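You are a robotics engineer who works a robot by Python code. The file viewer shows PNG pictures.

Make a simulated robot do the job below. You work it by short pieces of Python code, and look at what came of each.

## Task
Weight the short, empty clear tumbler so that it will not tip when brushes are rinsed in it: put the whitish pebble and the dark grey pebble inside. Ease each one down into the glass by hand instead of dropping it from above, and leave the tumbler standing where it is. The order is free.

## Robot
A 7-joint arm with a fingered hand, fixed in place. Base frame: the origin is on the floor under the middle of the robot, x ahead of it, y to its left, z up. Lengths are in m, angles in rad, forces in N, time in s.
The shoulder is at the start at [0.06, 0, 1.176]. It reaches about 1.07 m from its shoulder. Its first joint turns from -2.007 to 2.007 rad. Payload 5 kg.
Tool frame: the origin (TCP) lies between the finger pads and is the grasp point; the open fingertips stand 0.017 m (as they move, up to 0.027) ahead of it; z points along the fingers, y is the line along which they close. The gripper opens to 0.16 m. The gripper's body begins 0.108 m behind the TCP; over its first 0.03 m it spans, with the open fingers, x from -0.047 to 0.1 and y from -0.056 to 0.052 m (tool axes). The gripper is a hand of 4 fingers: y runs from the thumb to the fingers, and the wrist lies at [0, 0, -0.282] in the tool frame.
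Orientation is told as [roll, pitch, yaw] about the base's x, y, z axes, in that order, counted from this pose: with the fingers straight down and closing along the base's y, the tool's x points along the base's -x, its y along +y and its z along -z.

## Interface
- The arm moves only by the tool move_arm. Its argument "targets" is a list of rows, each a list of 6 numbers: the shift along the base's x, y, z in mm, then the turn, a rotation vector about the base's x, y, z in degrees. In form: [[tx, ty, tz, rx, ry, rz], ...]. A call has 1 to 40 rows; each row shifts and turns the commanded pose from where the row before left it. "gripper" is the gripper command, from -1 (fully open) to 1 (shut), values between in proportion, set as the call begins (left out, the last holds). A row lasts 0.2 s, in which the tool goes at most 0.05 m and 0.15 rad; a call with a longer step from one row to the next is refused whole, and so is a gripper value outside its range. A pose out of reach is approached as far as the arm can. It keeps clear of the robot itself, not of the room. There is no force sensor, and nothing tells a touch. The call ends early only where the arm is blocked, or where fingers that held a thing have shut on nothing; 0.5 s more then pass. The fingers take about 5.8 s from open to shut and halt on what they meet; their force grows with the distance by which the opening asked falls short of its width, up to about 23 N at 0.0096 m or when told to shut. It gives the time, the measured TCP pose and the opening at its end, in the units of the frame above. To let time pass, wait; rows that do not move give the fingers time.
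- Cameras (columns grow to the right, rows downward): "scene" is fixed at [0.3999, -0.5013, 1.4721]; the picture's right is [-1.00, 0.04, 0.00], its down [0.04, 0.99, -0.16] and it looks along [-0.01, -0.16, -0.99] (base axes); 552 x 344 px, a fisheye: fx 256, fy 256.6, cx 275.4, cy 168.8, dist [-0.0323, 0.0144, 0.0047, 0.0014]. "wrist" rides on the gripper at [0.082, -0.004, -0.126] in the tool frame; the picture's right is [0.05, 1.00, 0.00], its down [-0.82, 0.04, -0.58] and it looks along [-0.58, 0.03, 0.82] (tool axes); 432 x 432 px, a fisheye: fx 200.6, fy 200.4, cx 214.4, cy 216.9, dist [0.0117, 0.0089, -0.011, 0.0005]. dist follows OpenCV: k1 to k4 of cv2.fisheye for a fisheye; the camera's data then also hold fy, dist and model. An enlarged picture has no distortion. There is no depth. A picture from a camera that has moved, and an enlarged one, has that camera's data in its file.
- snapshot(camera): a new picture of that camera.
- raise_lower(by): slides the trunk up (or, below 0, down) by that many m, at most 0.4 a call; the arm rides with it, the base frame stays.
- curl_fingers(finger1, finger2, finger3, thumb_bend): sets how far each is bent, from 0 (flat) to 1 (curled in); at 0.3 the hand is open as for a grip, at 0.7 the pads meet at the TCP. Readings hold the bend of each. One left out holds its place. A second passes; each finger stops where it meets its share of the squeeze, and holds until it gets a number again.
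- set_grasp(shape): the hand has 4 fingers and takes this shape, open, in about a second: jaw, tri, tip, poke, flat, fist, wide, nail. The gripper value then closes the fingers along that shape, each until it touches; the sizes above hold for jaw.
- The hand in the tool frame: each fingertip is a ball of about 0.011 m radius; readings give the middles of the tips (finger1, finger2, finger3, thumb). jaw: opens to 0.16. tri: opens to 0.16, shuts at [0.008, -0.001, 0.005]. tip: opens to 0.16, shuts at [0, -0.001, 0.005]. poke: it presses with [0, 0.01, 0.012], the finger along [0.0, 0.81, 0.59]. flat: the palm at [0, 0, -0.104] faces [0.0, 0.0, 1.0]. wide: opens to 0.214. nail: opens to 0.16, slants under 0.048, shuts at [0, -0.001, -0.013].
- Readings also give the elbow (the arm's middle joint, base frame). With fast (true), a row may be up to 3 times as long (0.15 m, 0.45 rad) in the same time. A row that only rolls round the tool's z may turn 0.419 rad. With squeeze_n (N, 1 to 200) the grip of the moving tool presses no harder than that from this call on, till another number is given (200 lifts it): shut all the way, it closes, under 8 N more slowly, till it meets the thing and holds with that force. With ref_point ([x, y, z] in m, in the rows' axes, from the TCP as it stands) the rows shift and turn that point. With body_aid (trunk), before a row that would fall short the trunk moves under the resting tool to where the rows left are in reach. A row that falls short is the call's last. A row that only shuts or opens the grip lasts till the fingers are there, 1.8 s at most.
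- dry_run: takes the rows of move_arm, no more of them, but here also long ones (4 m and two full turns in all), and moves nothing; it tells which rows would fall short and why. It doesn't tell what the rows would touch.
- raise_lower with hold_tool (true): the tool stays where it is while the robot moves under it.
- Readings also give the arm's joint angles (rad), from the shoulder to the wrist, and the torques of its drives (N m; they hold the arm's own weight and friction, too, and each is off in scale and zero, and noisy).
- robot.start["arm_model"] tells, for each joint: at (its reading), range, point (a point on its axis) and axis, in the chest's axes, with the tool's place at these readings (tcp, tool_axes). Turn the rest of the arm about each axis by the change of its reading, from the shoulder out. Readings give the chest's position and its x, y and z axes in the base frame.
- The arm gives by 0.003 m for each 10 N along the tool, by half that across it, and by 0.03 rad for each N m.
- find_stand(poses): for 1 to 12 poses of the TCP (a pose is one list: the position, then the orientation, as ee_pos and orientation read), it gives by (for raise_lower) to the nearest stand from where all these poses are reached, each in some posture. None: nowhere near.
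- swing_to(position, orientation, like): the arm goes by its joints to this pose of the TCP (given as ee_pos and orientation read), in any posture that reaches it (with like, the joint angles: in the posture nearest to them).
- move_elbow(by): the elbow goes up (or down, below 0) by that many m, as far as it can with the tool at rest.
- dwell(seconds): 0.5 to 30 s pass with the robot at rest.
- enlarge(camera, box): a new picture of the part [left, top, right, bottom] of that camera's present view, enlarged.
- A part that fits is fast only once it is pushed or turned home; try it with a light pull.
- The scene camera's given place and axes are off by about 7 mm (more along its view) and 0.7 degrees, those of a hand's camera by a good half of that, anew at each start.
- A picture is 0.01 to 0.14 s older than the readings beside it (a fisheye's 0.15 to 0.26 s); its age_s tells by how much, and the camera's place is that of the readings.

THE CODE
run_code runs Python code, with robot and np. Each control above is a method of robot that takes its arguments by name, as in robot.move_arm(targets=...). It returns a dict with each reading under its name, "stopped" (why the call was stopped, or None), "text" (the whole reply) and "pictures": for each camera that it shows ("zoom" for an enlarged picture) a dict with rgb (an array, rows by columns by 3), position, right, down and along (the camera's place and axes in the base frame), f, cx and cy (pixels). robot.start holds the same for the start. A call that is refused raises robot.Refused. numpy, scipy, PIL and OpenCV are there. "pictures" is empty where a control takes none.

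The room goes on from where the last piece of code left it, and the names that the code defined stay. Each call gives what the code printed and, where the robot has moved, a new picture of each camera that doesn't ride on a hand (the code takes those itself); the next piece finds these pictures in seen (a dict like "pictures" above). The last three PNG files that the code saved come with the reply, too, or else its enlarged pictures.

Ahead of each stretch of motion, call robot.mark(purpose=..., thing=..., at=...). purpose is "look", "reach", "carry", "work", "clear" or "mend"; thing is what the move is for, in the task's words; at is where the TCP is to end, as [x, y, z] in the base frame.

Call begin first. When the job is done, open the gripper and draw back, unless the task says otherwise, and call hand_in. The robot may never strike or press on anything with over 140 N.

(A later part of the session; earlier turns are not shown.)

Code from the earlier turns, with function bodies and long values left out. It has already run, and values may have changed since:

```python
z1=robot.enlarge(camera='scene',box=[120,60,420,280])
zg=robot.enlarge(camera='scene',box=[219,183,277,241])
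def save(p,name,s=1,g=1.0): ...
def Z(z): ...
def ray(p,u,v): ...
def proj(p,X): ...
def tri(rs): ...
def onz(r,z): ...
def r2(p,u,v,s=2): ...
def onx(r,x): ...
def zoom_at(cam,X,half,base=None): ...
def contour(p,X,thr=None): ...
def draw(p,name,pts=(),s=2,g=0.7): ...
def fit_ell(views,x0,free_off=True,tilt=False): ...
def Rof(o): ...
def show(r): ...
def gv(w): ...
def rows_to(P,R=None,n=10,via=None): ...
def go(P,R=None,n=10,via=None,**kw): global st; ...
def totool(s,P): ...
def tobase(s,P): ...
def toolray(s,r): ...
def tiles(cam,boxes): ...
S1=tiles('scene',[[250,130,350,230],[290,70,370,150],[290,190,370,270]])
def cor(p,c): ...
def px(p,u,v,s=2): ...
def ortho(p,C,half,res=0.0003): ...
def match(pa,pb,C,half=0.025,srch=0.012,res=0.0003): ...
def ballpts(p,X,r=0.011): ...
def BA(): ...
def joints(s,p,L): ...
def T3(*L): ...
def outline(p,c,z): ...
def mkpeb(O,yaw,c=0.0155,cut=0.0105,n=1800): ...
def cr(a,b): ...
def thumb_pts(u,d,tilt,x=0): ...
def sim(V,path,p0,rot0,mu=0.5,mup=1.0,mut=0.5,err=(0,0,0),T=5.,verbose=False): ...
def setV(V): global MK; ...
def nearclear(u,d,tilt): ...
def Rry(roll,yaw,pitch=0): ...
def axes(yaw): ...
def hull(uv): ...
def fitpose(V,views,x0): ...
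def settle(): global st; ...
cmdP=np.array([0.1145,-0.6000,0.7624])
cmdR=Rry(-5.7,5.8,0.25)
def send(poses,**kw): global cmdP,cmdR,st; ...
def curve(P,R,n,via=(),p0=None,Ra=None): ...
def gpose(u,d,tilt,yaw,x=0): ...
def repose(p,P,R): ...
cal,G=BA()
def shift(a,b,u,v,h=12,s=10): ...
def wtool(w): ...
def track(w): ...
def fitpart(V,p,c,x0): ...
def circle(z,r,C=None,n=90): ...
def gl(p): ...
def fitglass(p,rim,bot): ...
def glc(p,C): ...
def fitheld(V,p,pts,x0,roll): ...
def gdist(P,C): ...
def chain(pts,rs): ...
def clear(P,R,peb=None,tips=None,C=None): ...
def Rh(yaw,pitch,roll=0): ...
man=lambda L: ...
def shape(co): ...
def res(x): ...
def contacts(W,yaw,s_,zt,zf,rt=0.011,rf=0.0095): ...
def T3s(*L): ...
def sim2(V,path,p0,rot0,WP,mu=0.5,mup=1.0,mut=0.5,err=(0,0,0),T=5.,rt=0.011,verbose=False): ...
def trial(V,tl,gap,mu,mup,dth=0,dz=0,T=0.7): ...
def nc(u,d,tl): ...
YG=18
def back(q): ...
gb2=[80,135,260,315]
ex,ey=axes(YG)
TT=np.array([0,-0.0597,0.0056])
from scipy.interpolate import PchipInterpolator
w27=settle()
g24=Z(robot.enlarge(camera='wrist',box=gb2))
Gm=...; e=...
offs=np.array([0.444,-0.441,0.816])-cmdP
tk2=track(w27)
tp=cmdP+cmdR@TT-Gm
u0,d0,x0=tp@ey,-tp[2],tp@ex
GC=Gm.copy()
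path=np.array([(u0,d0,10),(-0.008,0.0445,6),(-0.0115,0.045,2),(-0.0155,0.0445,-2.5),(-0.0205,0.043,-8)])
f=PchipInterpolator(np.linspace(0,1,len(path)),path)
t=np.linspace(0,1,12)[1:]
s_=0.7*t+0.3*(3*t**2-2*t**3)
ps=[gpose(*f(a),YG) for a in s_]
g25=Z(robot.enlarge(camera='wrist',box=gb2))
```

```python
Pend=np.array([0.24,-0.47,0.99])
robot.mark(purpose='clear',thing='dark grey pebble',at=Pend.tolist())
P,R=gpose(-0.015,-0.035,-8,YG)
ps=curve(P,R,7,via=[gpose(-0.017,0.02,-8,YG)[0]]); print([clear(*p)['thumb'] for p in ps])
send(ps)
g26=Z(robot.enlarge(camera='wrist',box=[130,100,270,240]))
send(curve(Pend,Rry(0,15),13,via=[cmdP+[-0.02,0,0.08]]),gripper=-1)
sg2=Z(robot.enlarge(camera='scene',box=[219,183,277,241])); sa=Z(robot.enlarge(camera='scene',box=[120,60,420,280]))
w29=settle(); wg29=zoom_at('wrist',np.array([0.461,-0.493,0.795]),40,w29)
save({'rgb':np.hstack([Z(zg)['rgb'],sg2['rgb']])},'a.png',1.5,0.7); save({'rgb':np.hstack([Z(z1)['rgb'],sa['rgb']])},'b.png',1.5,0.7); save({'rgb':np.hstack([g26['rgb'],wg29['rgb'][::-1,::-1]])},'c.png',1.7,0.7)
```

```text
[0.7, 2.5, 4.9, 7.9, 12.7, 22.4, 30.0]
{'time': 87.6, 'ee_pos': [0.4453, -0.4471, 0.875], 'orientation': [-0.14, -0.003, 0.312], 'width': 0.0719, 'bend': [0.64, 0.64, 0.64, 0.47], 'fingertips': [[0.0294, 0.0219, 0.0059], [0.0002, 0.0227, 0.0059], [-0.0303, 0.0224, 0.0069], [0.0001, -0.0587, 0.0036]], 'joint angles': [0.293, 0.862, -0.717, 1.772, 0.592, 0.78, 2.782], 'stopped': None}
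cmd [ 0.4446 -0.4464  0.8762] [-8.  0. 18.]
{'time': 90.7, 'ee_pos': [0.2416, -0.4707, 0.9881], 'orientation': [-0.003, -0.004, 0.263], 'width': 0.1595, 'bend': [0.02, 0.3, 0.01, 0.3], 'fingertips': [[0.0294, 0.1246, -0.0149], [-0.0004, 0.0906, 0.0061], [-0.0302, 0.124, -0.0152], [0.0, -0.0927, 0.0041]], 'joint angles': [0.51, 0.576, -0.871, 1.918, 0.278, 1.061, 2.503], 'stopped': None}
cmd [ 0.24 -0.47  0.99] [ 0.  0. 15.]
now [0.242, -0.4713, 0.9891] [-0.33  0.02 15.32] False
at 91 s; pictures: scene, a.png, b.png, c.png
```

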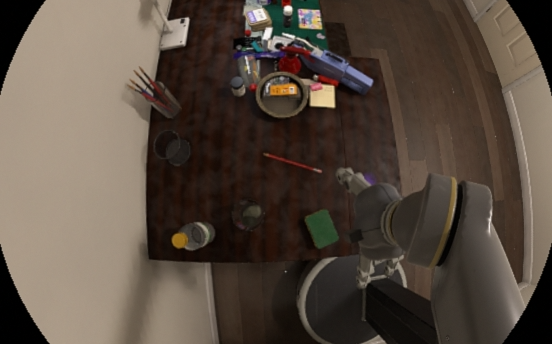

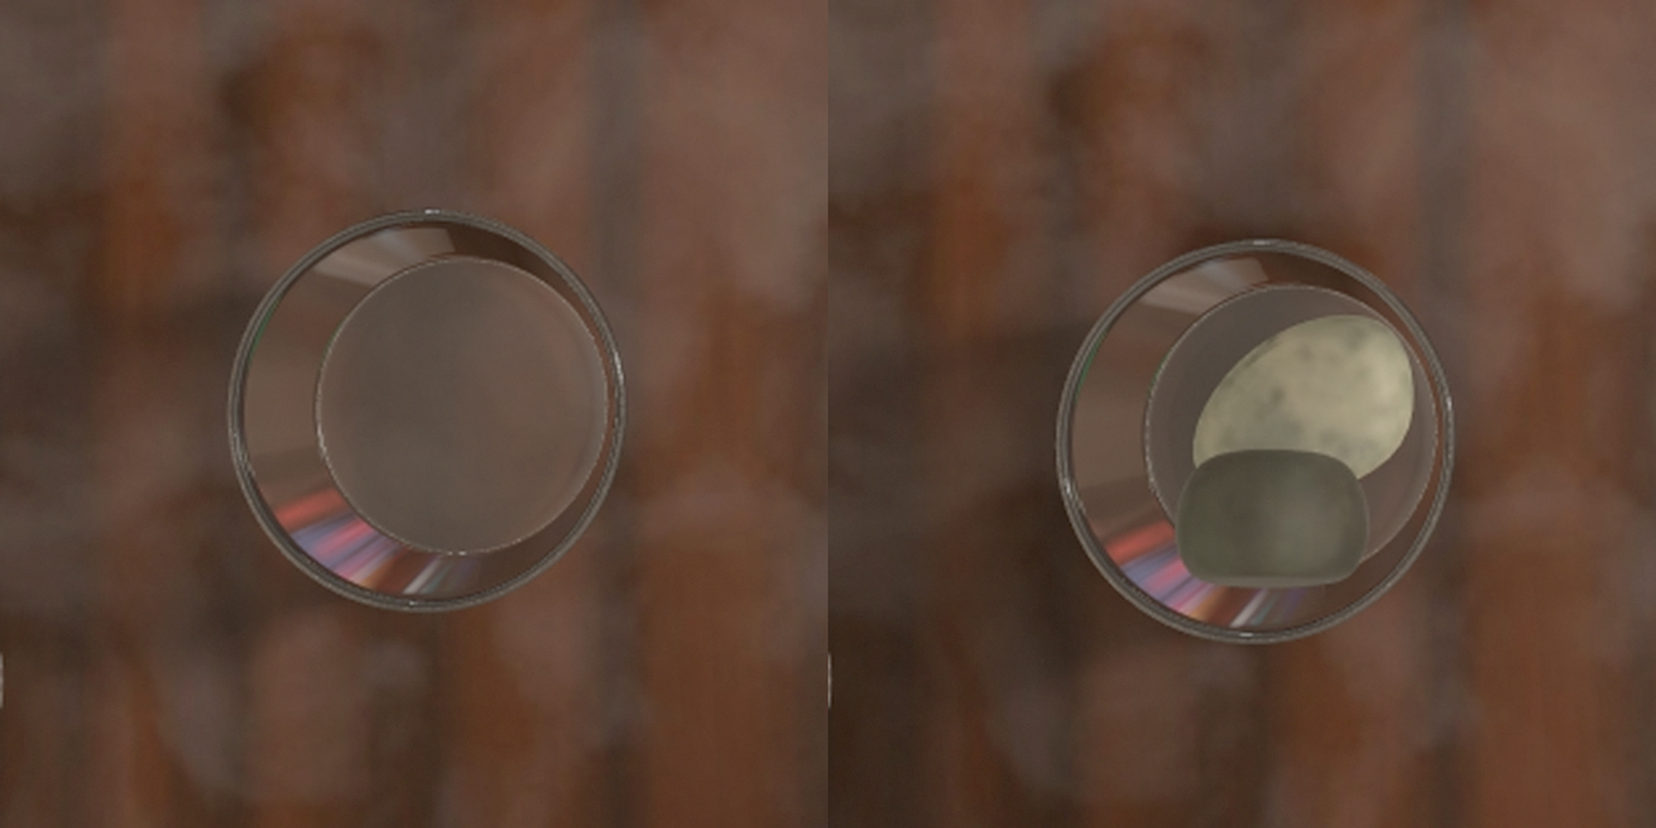

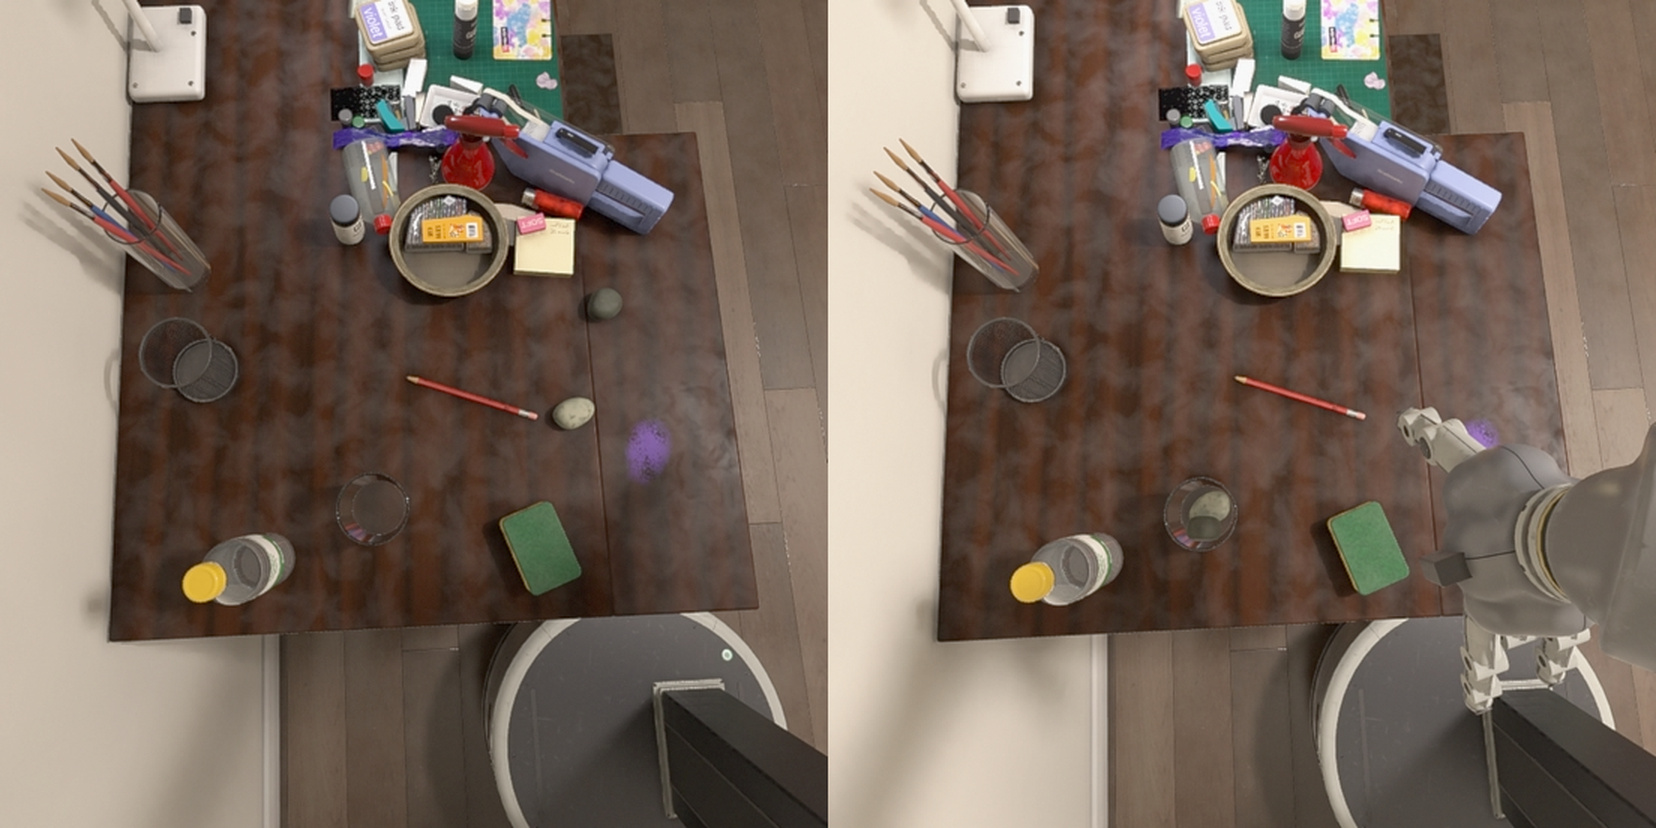

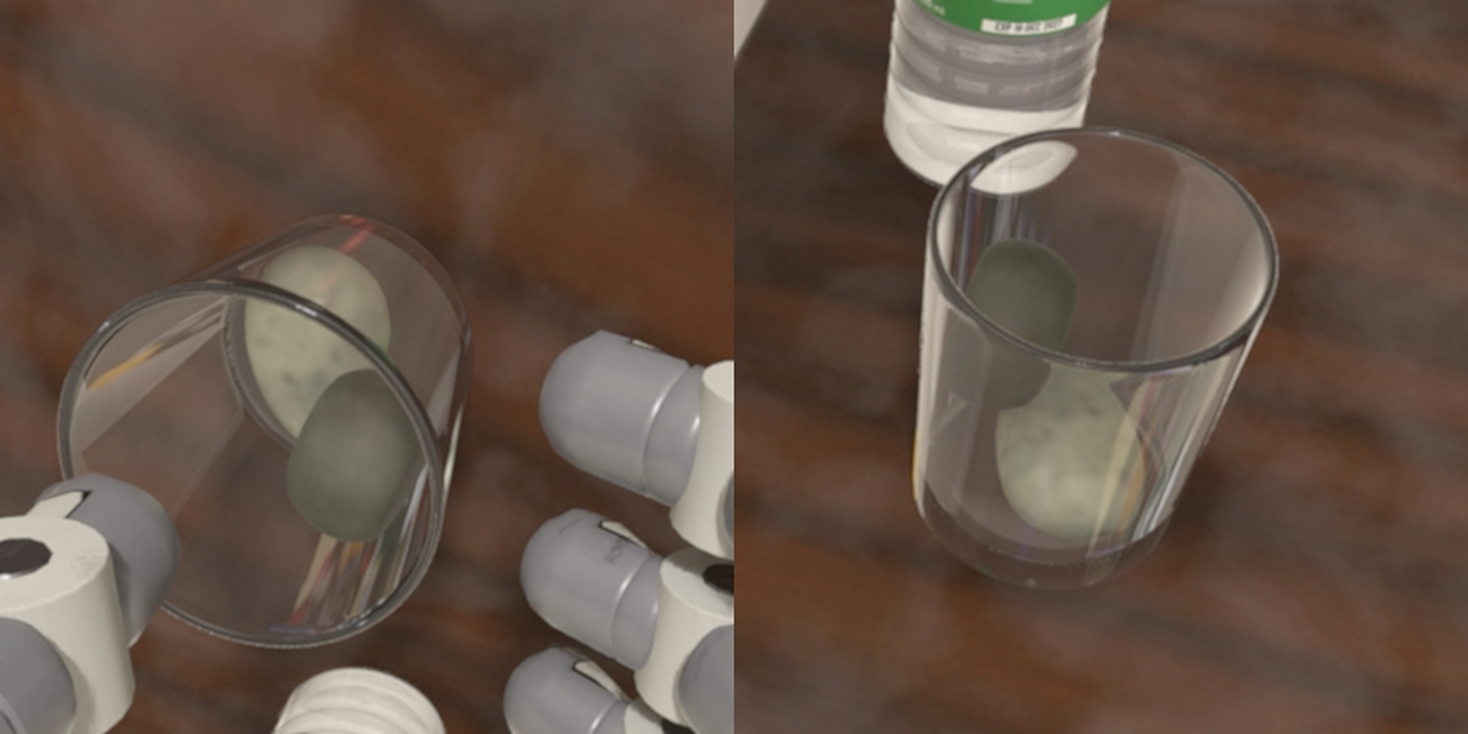

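```python
q=cor(sg2,cal); Gf=np.mean([onz(r2(q,u-828,v,1.5),G[2]) for u,v in ((1056,447),(1455,435),(1262,238),(1249,644))],0); print('tumbler shift',Gf[:2]-G[:2])
Sn=Z(robot.enlarge(camera='scene',box=[290,70,370,150]))
for nm,C,h in (('notepad',[0.205,-0.80,0.762],0.015),('eraser',[0.245,-0.855,0.77],0.015),('red bottle',[0.21,-0.89,0.77],0.02),('bowl',[0.30,-0.80,0.79],0.02)):
    print(nm); match(cor(S1[1],cal),cor(Sn,cal),np.array(C),half=h)
save({'rgb':np.hstack([S1[1]['rgb'],Sn['rgb']])},'a.png',1.4,0.7)
```

```text
tumbler shift [-0.0002  0.0065]
notepad
match 0.9821976 [ 0.0018 -0.0057]
eraser
match 0.8756423 [ 0.003  -0.0045]
red bottle
match 0.45148578 [ 0.0006 -0.0003]
bowl
match 0.88990533 [0. 0.]
at 91 s; pictures: a.png
```

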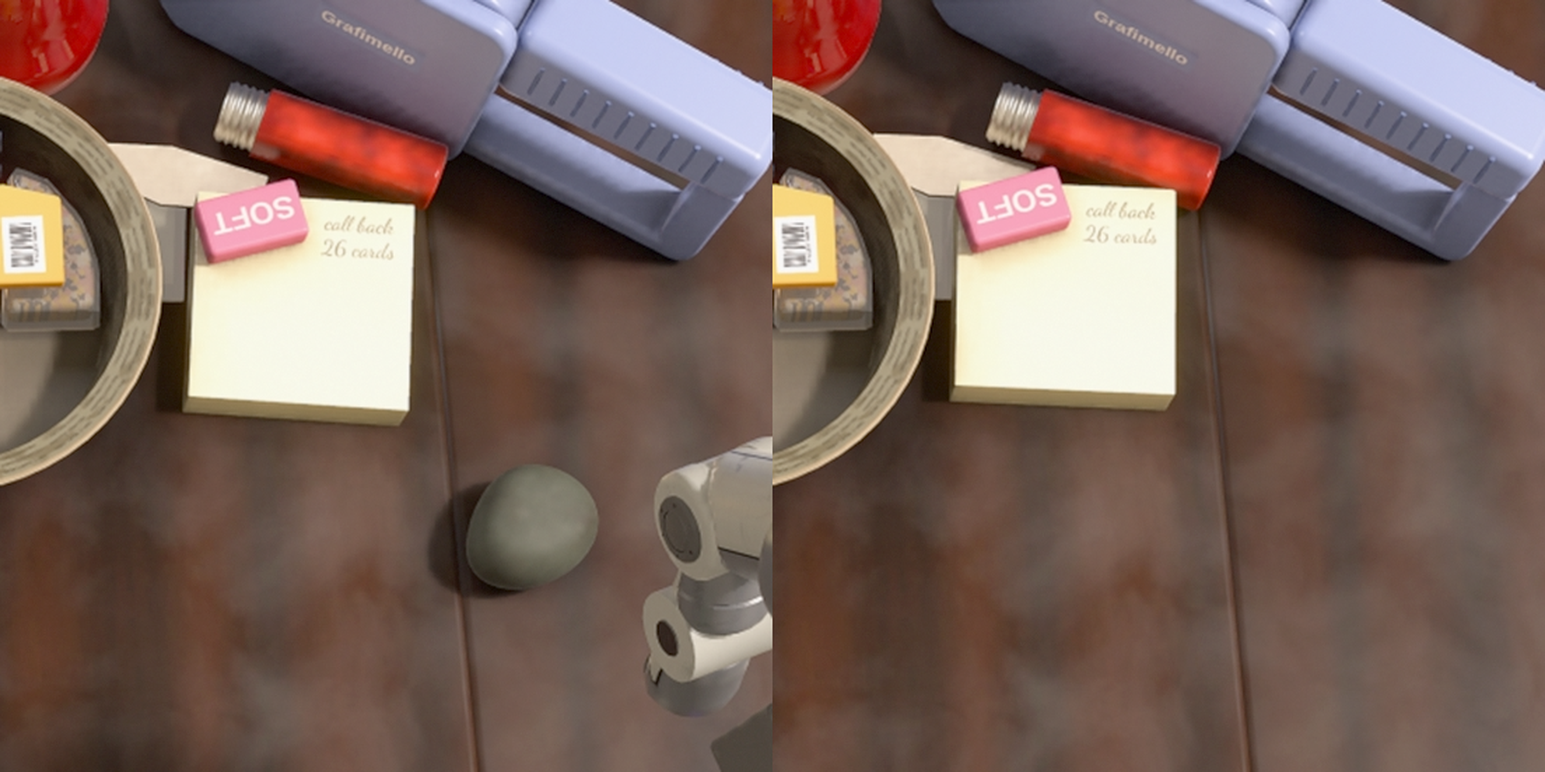

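Request:
hand_in()

```text
Handed in.
```

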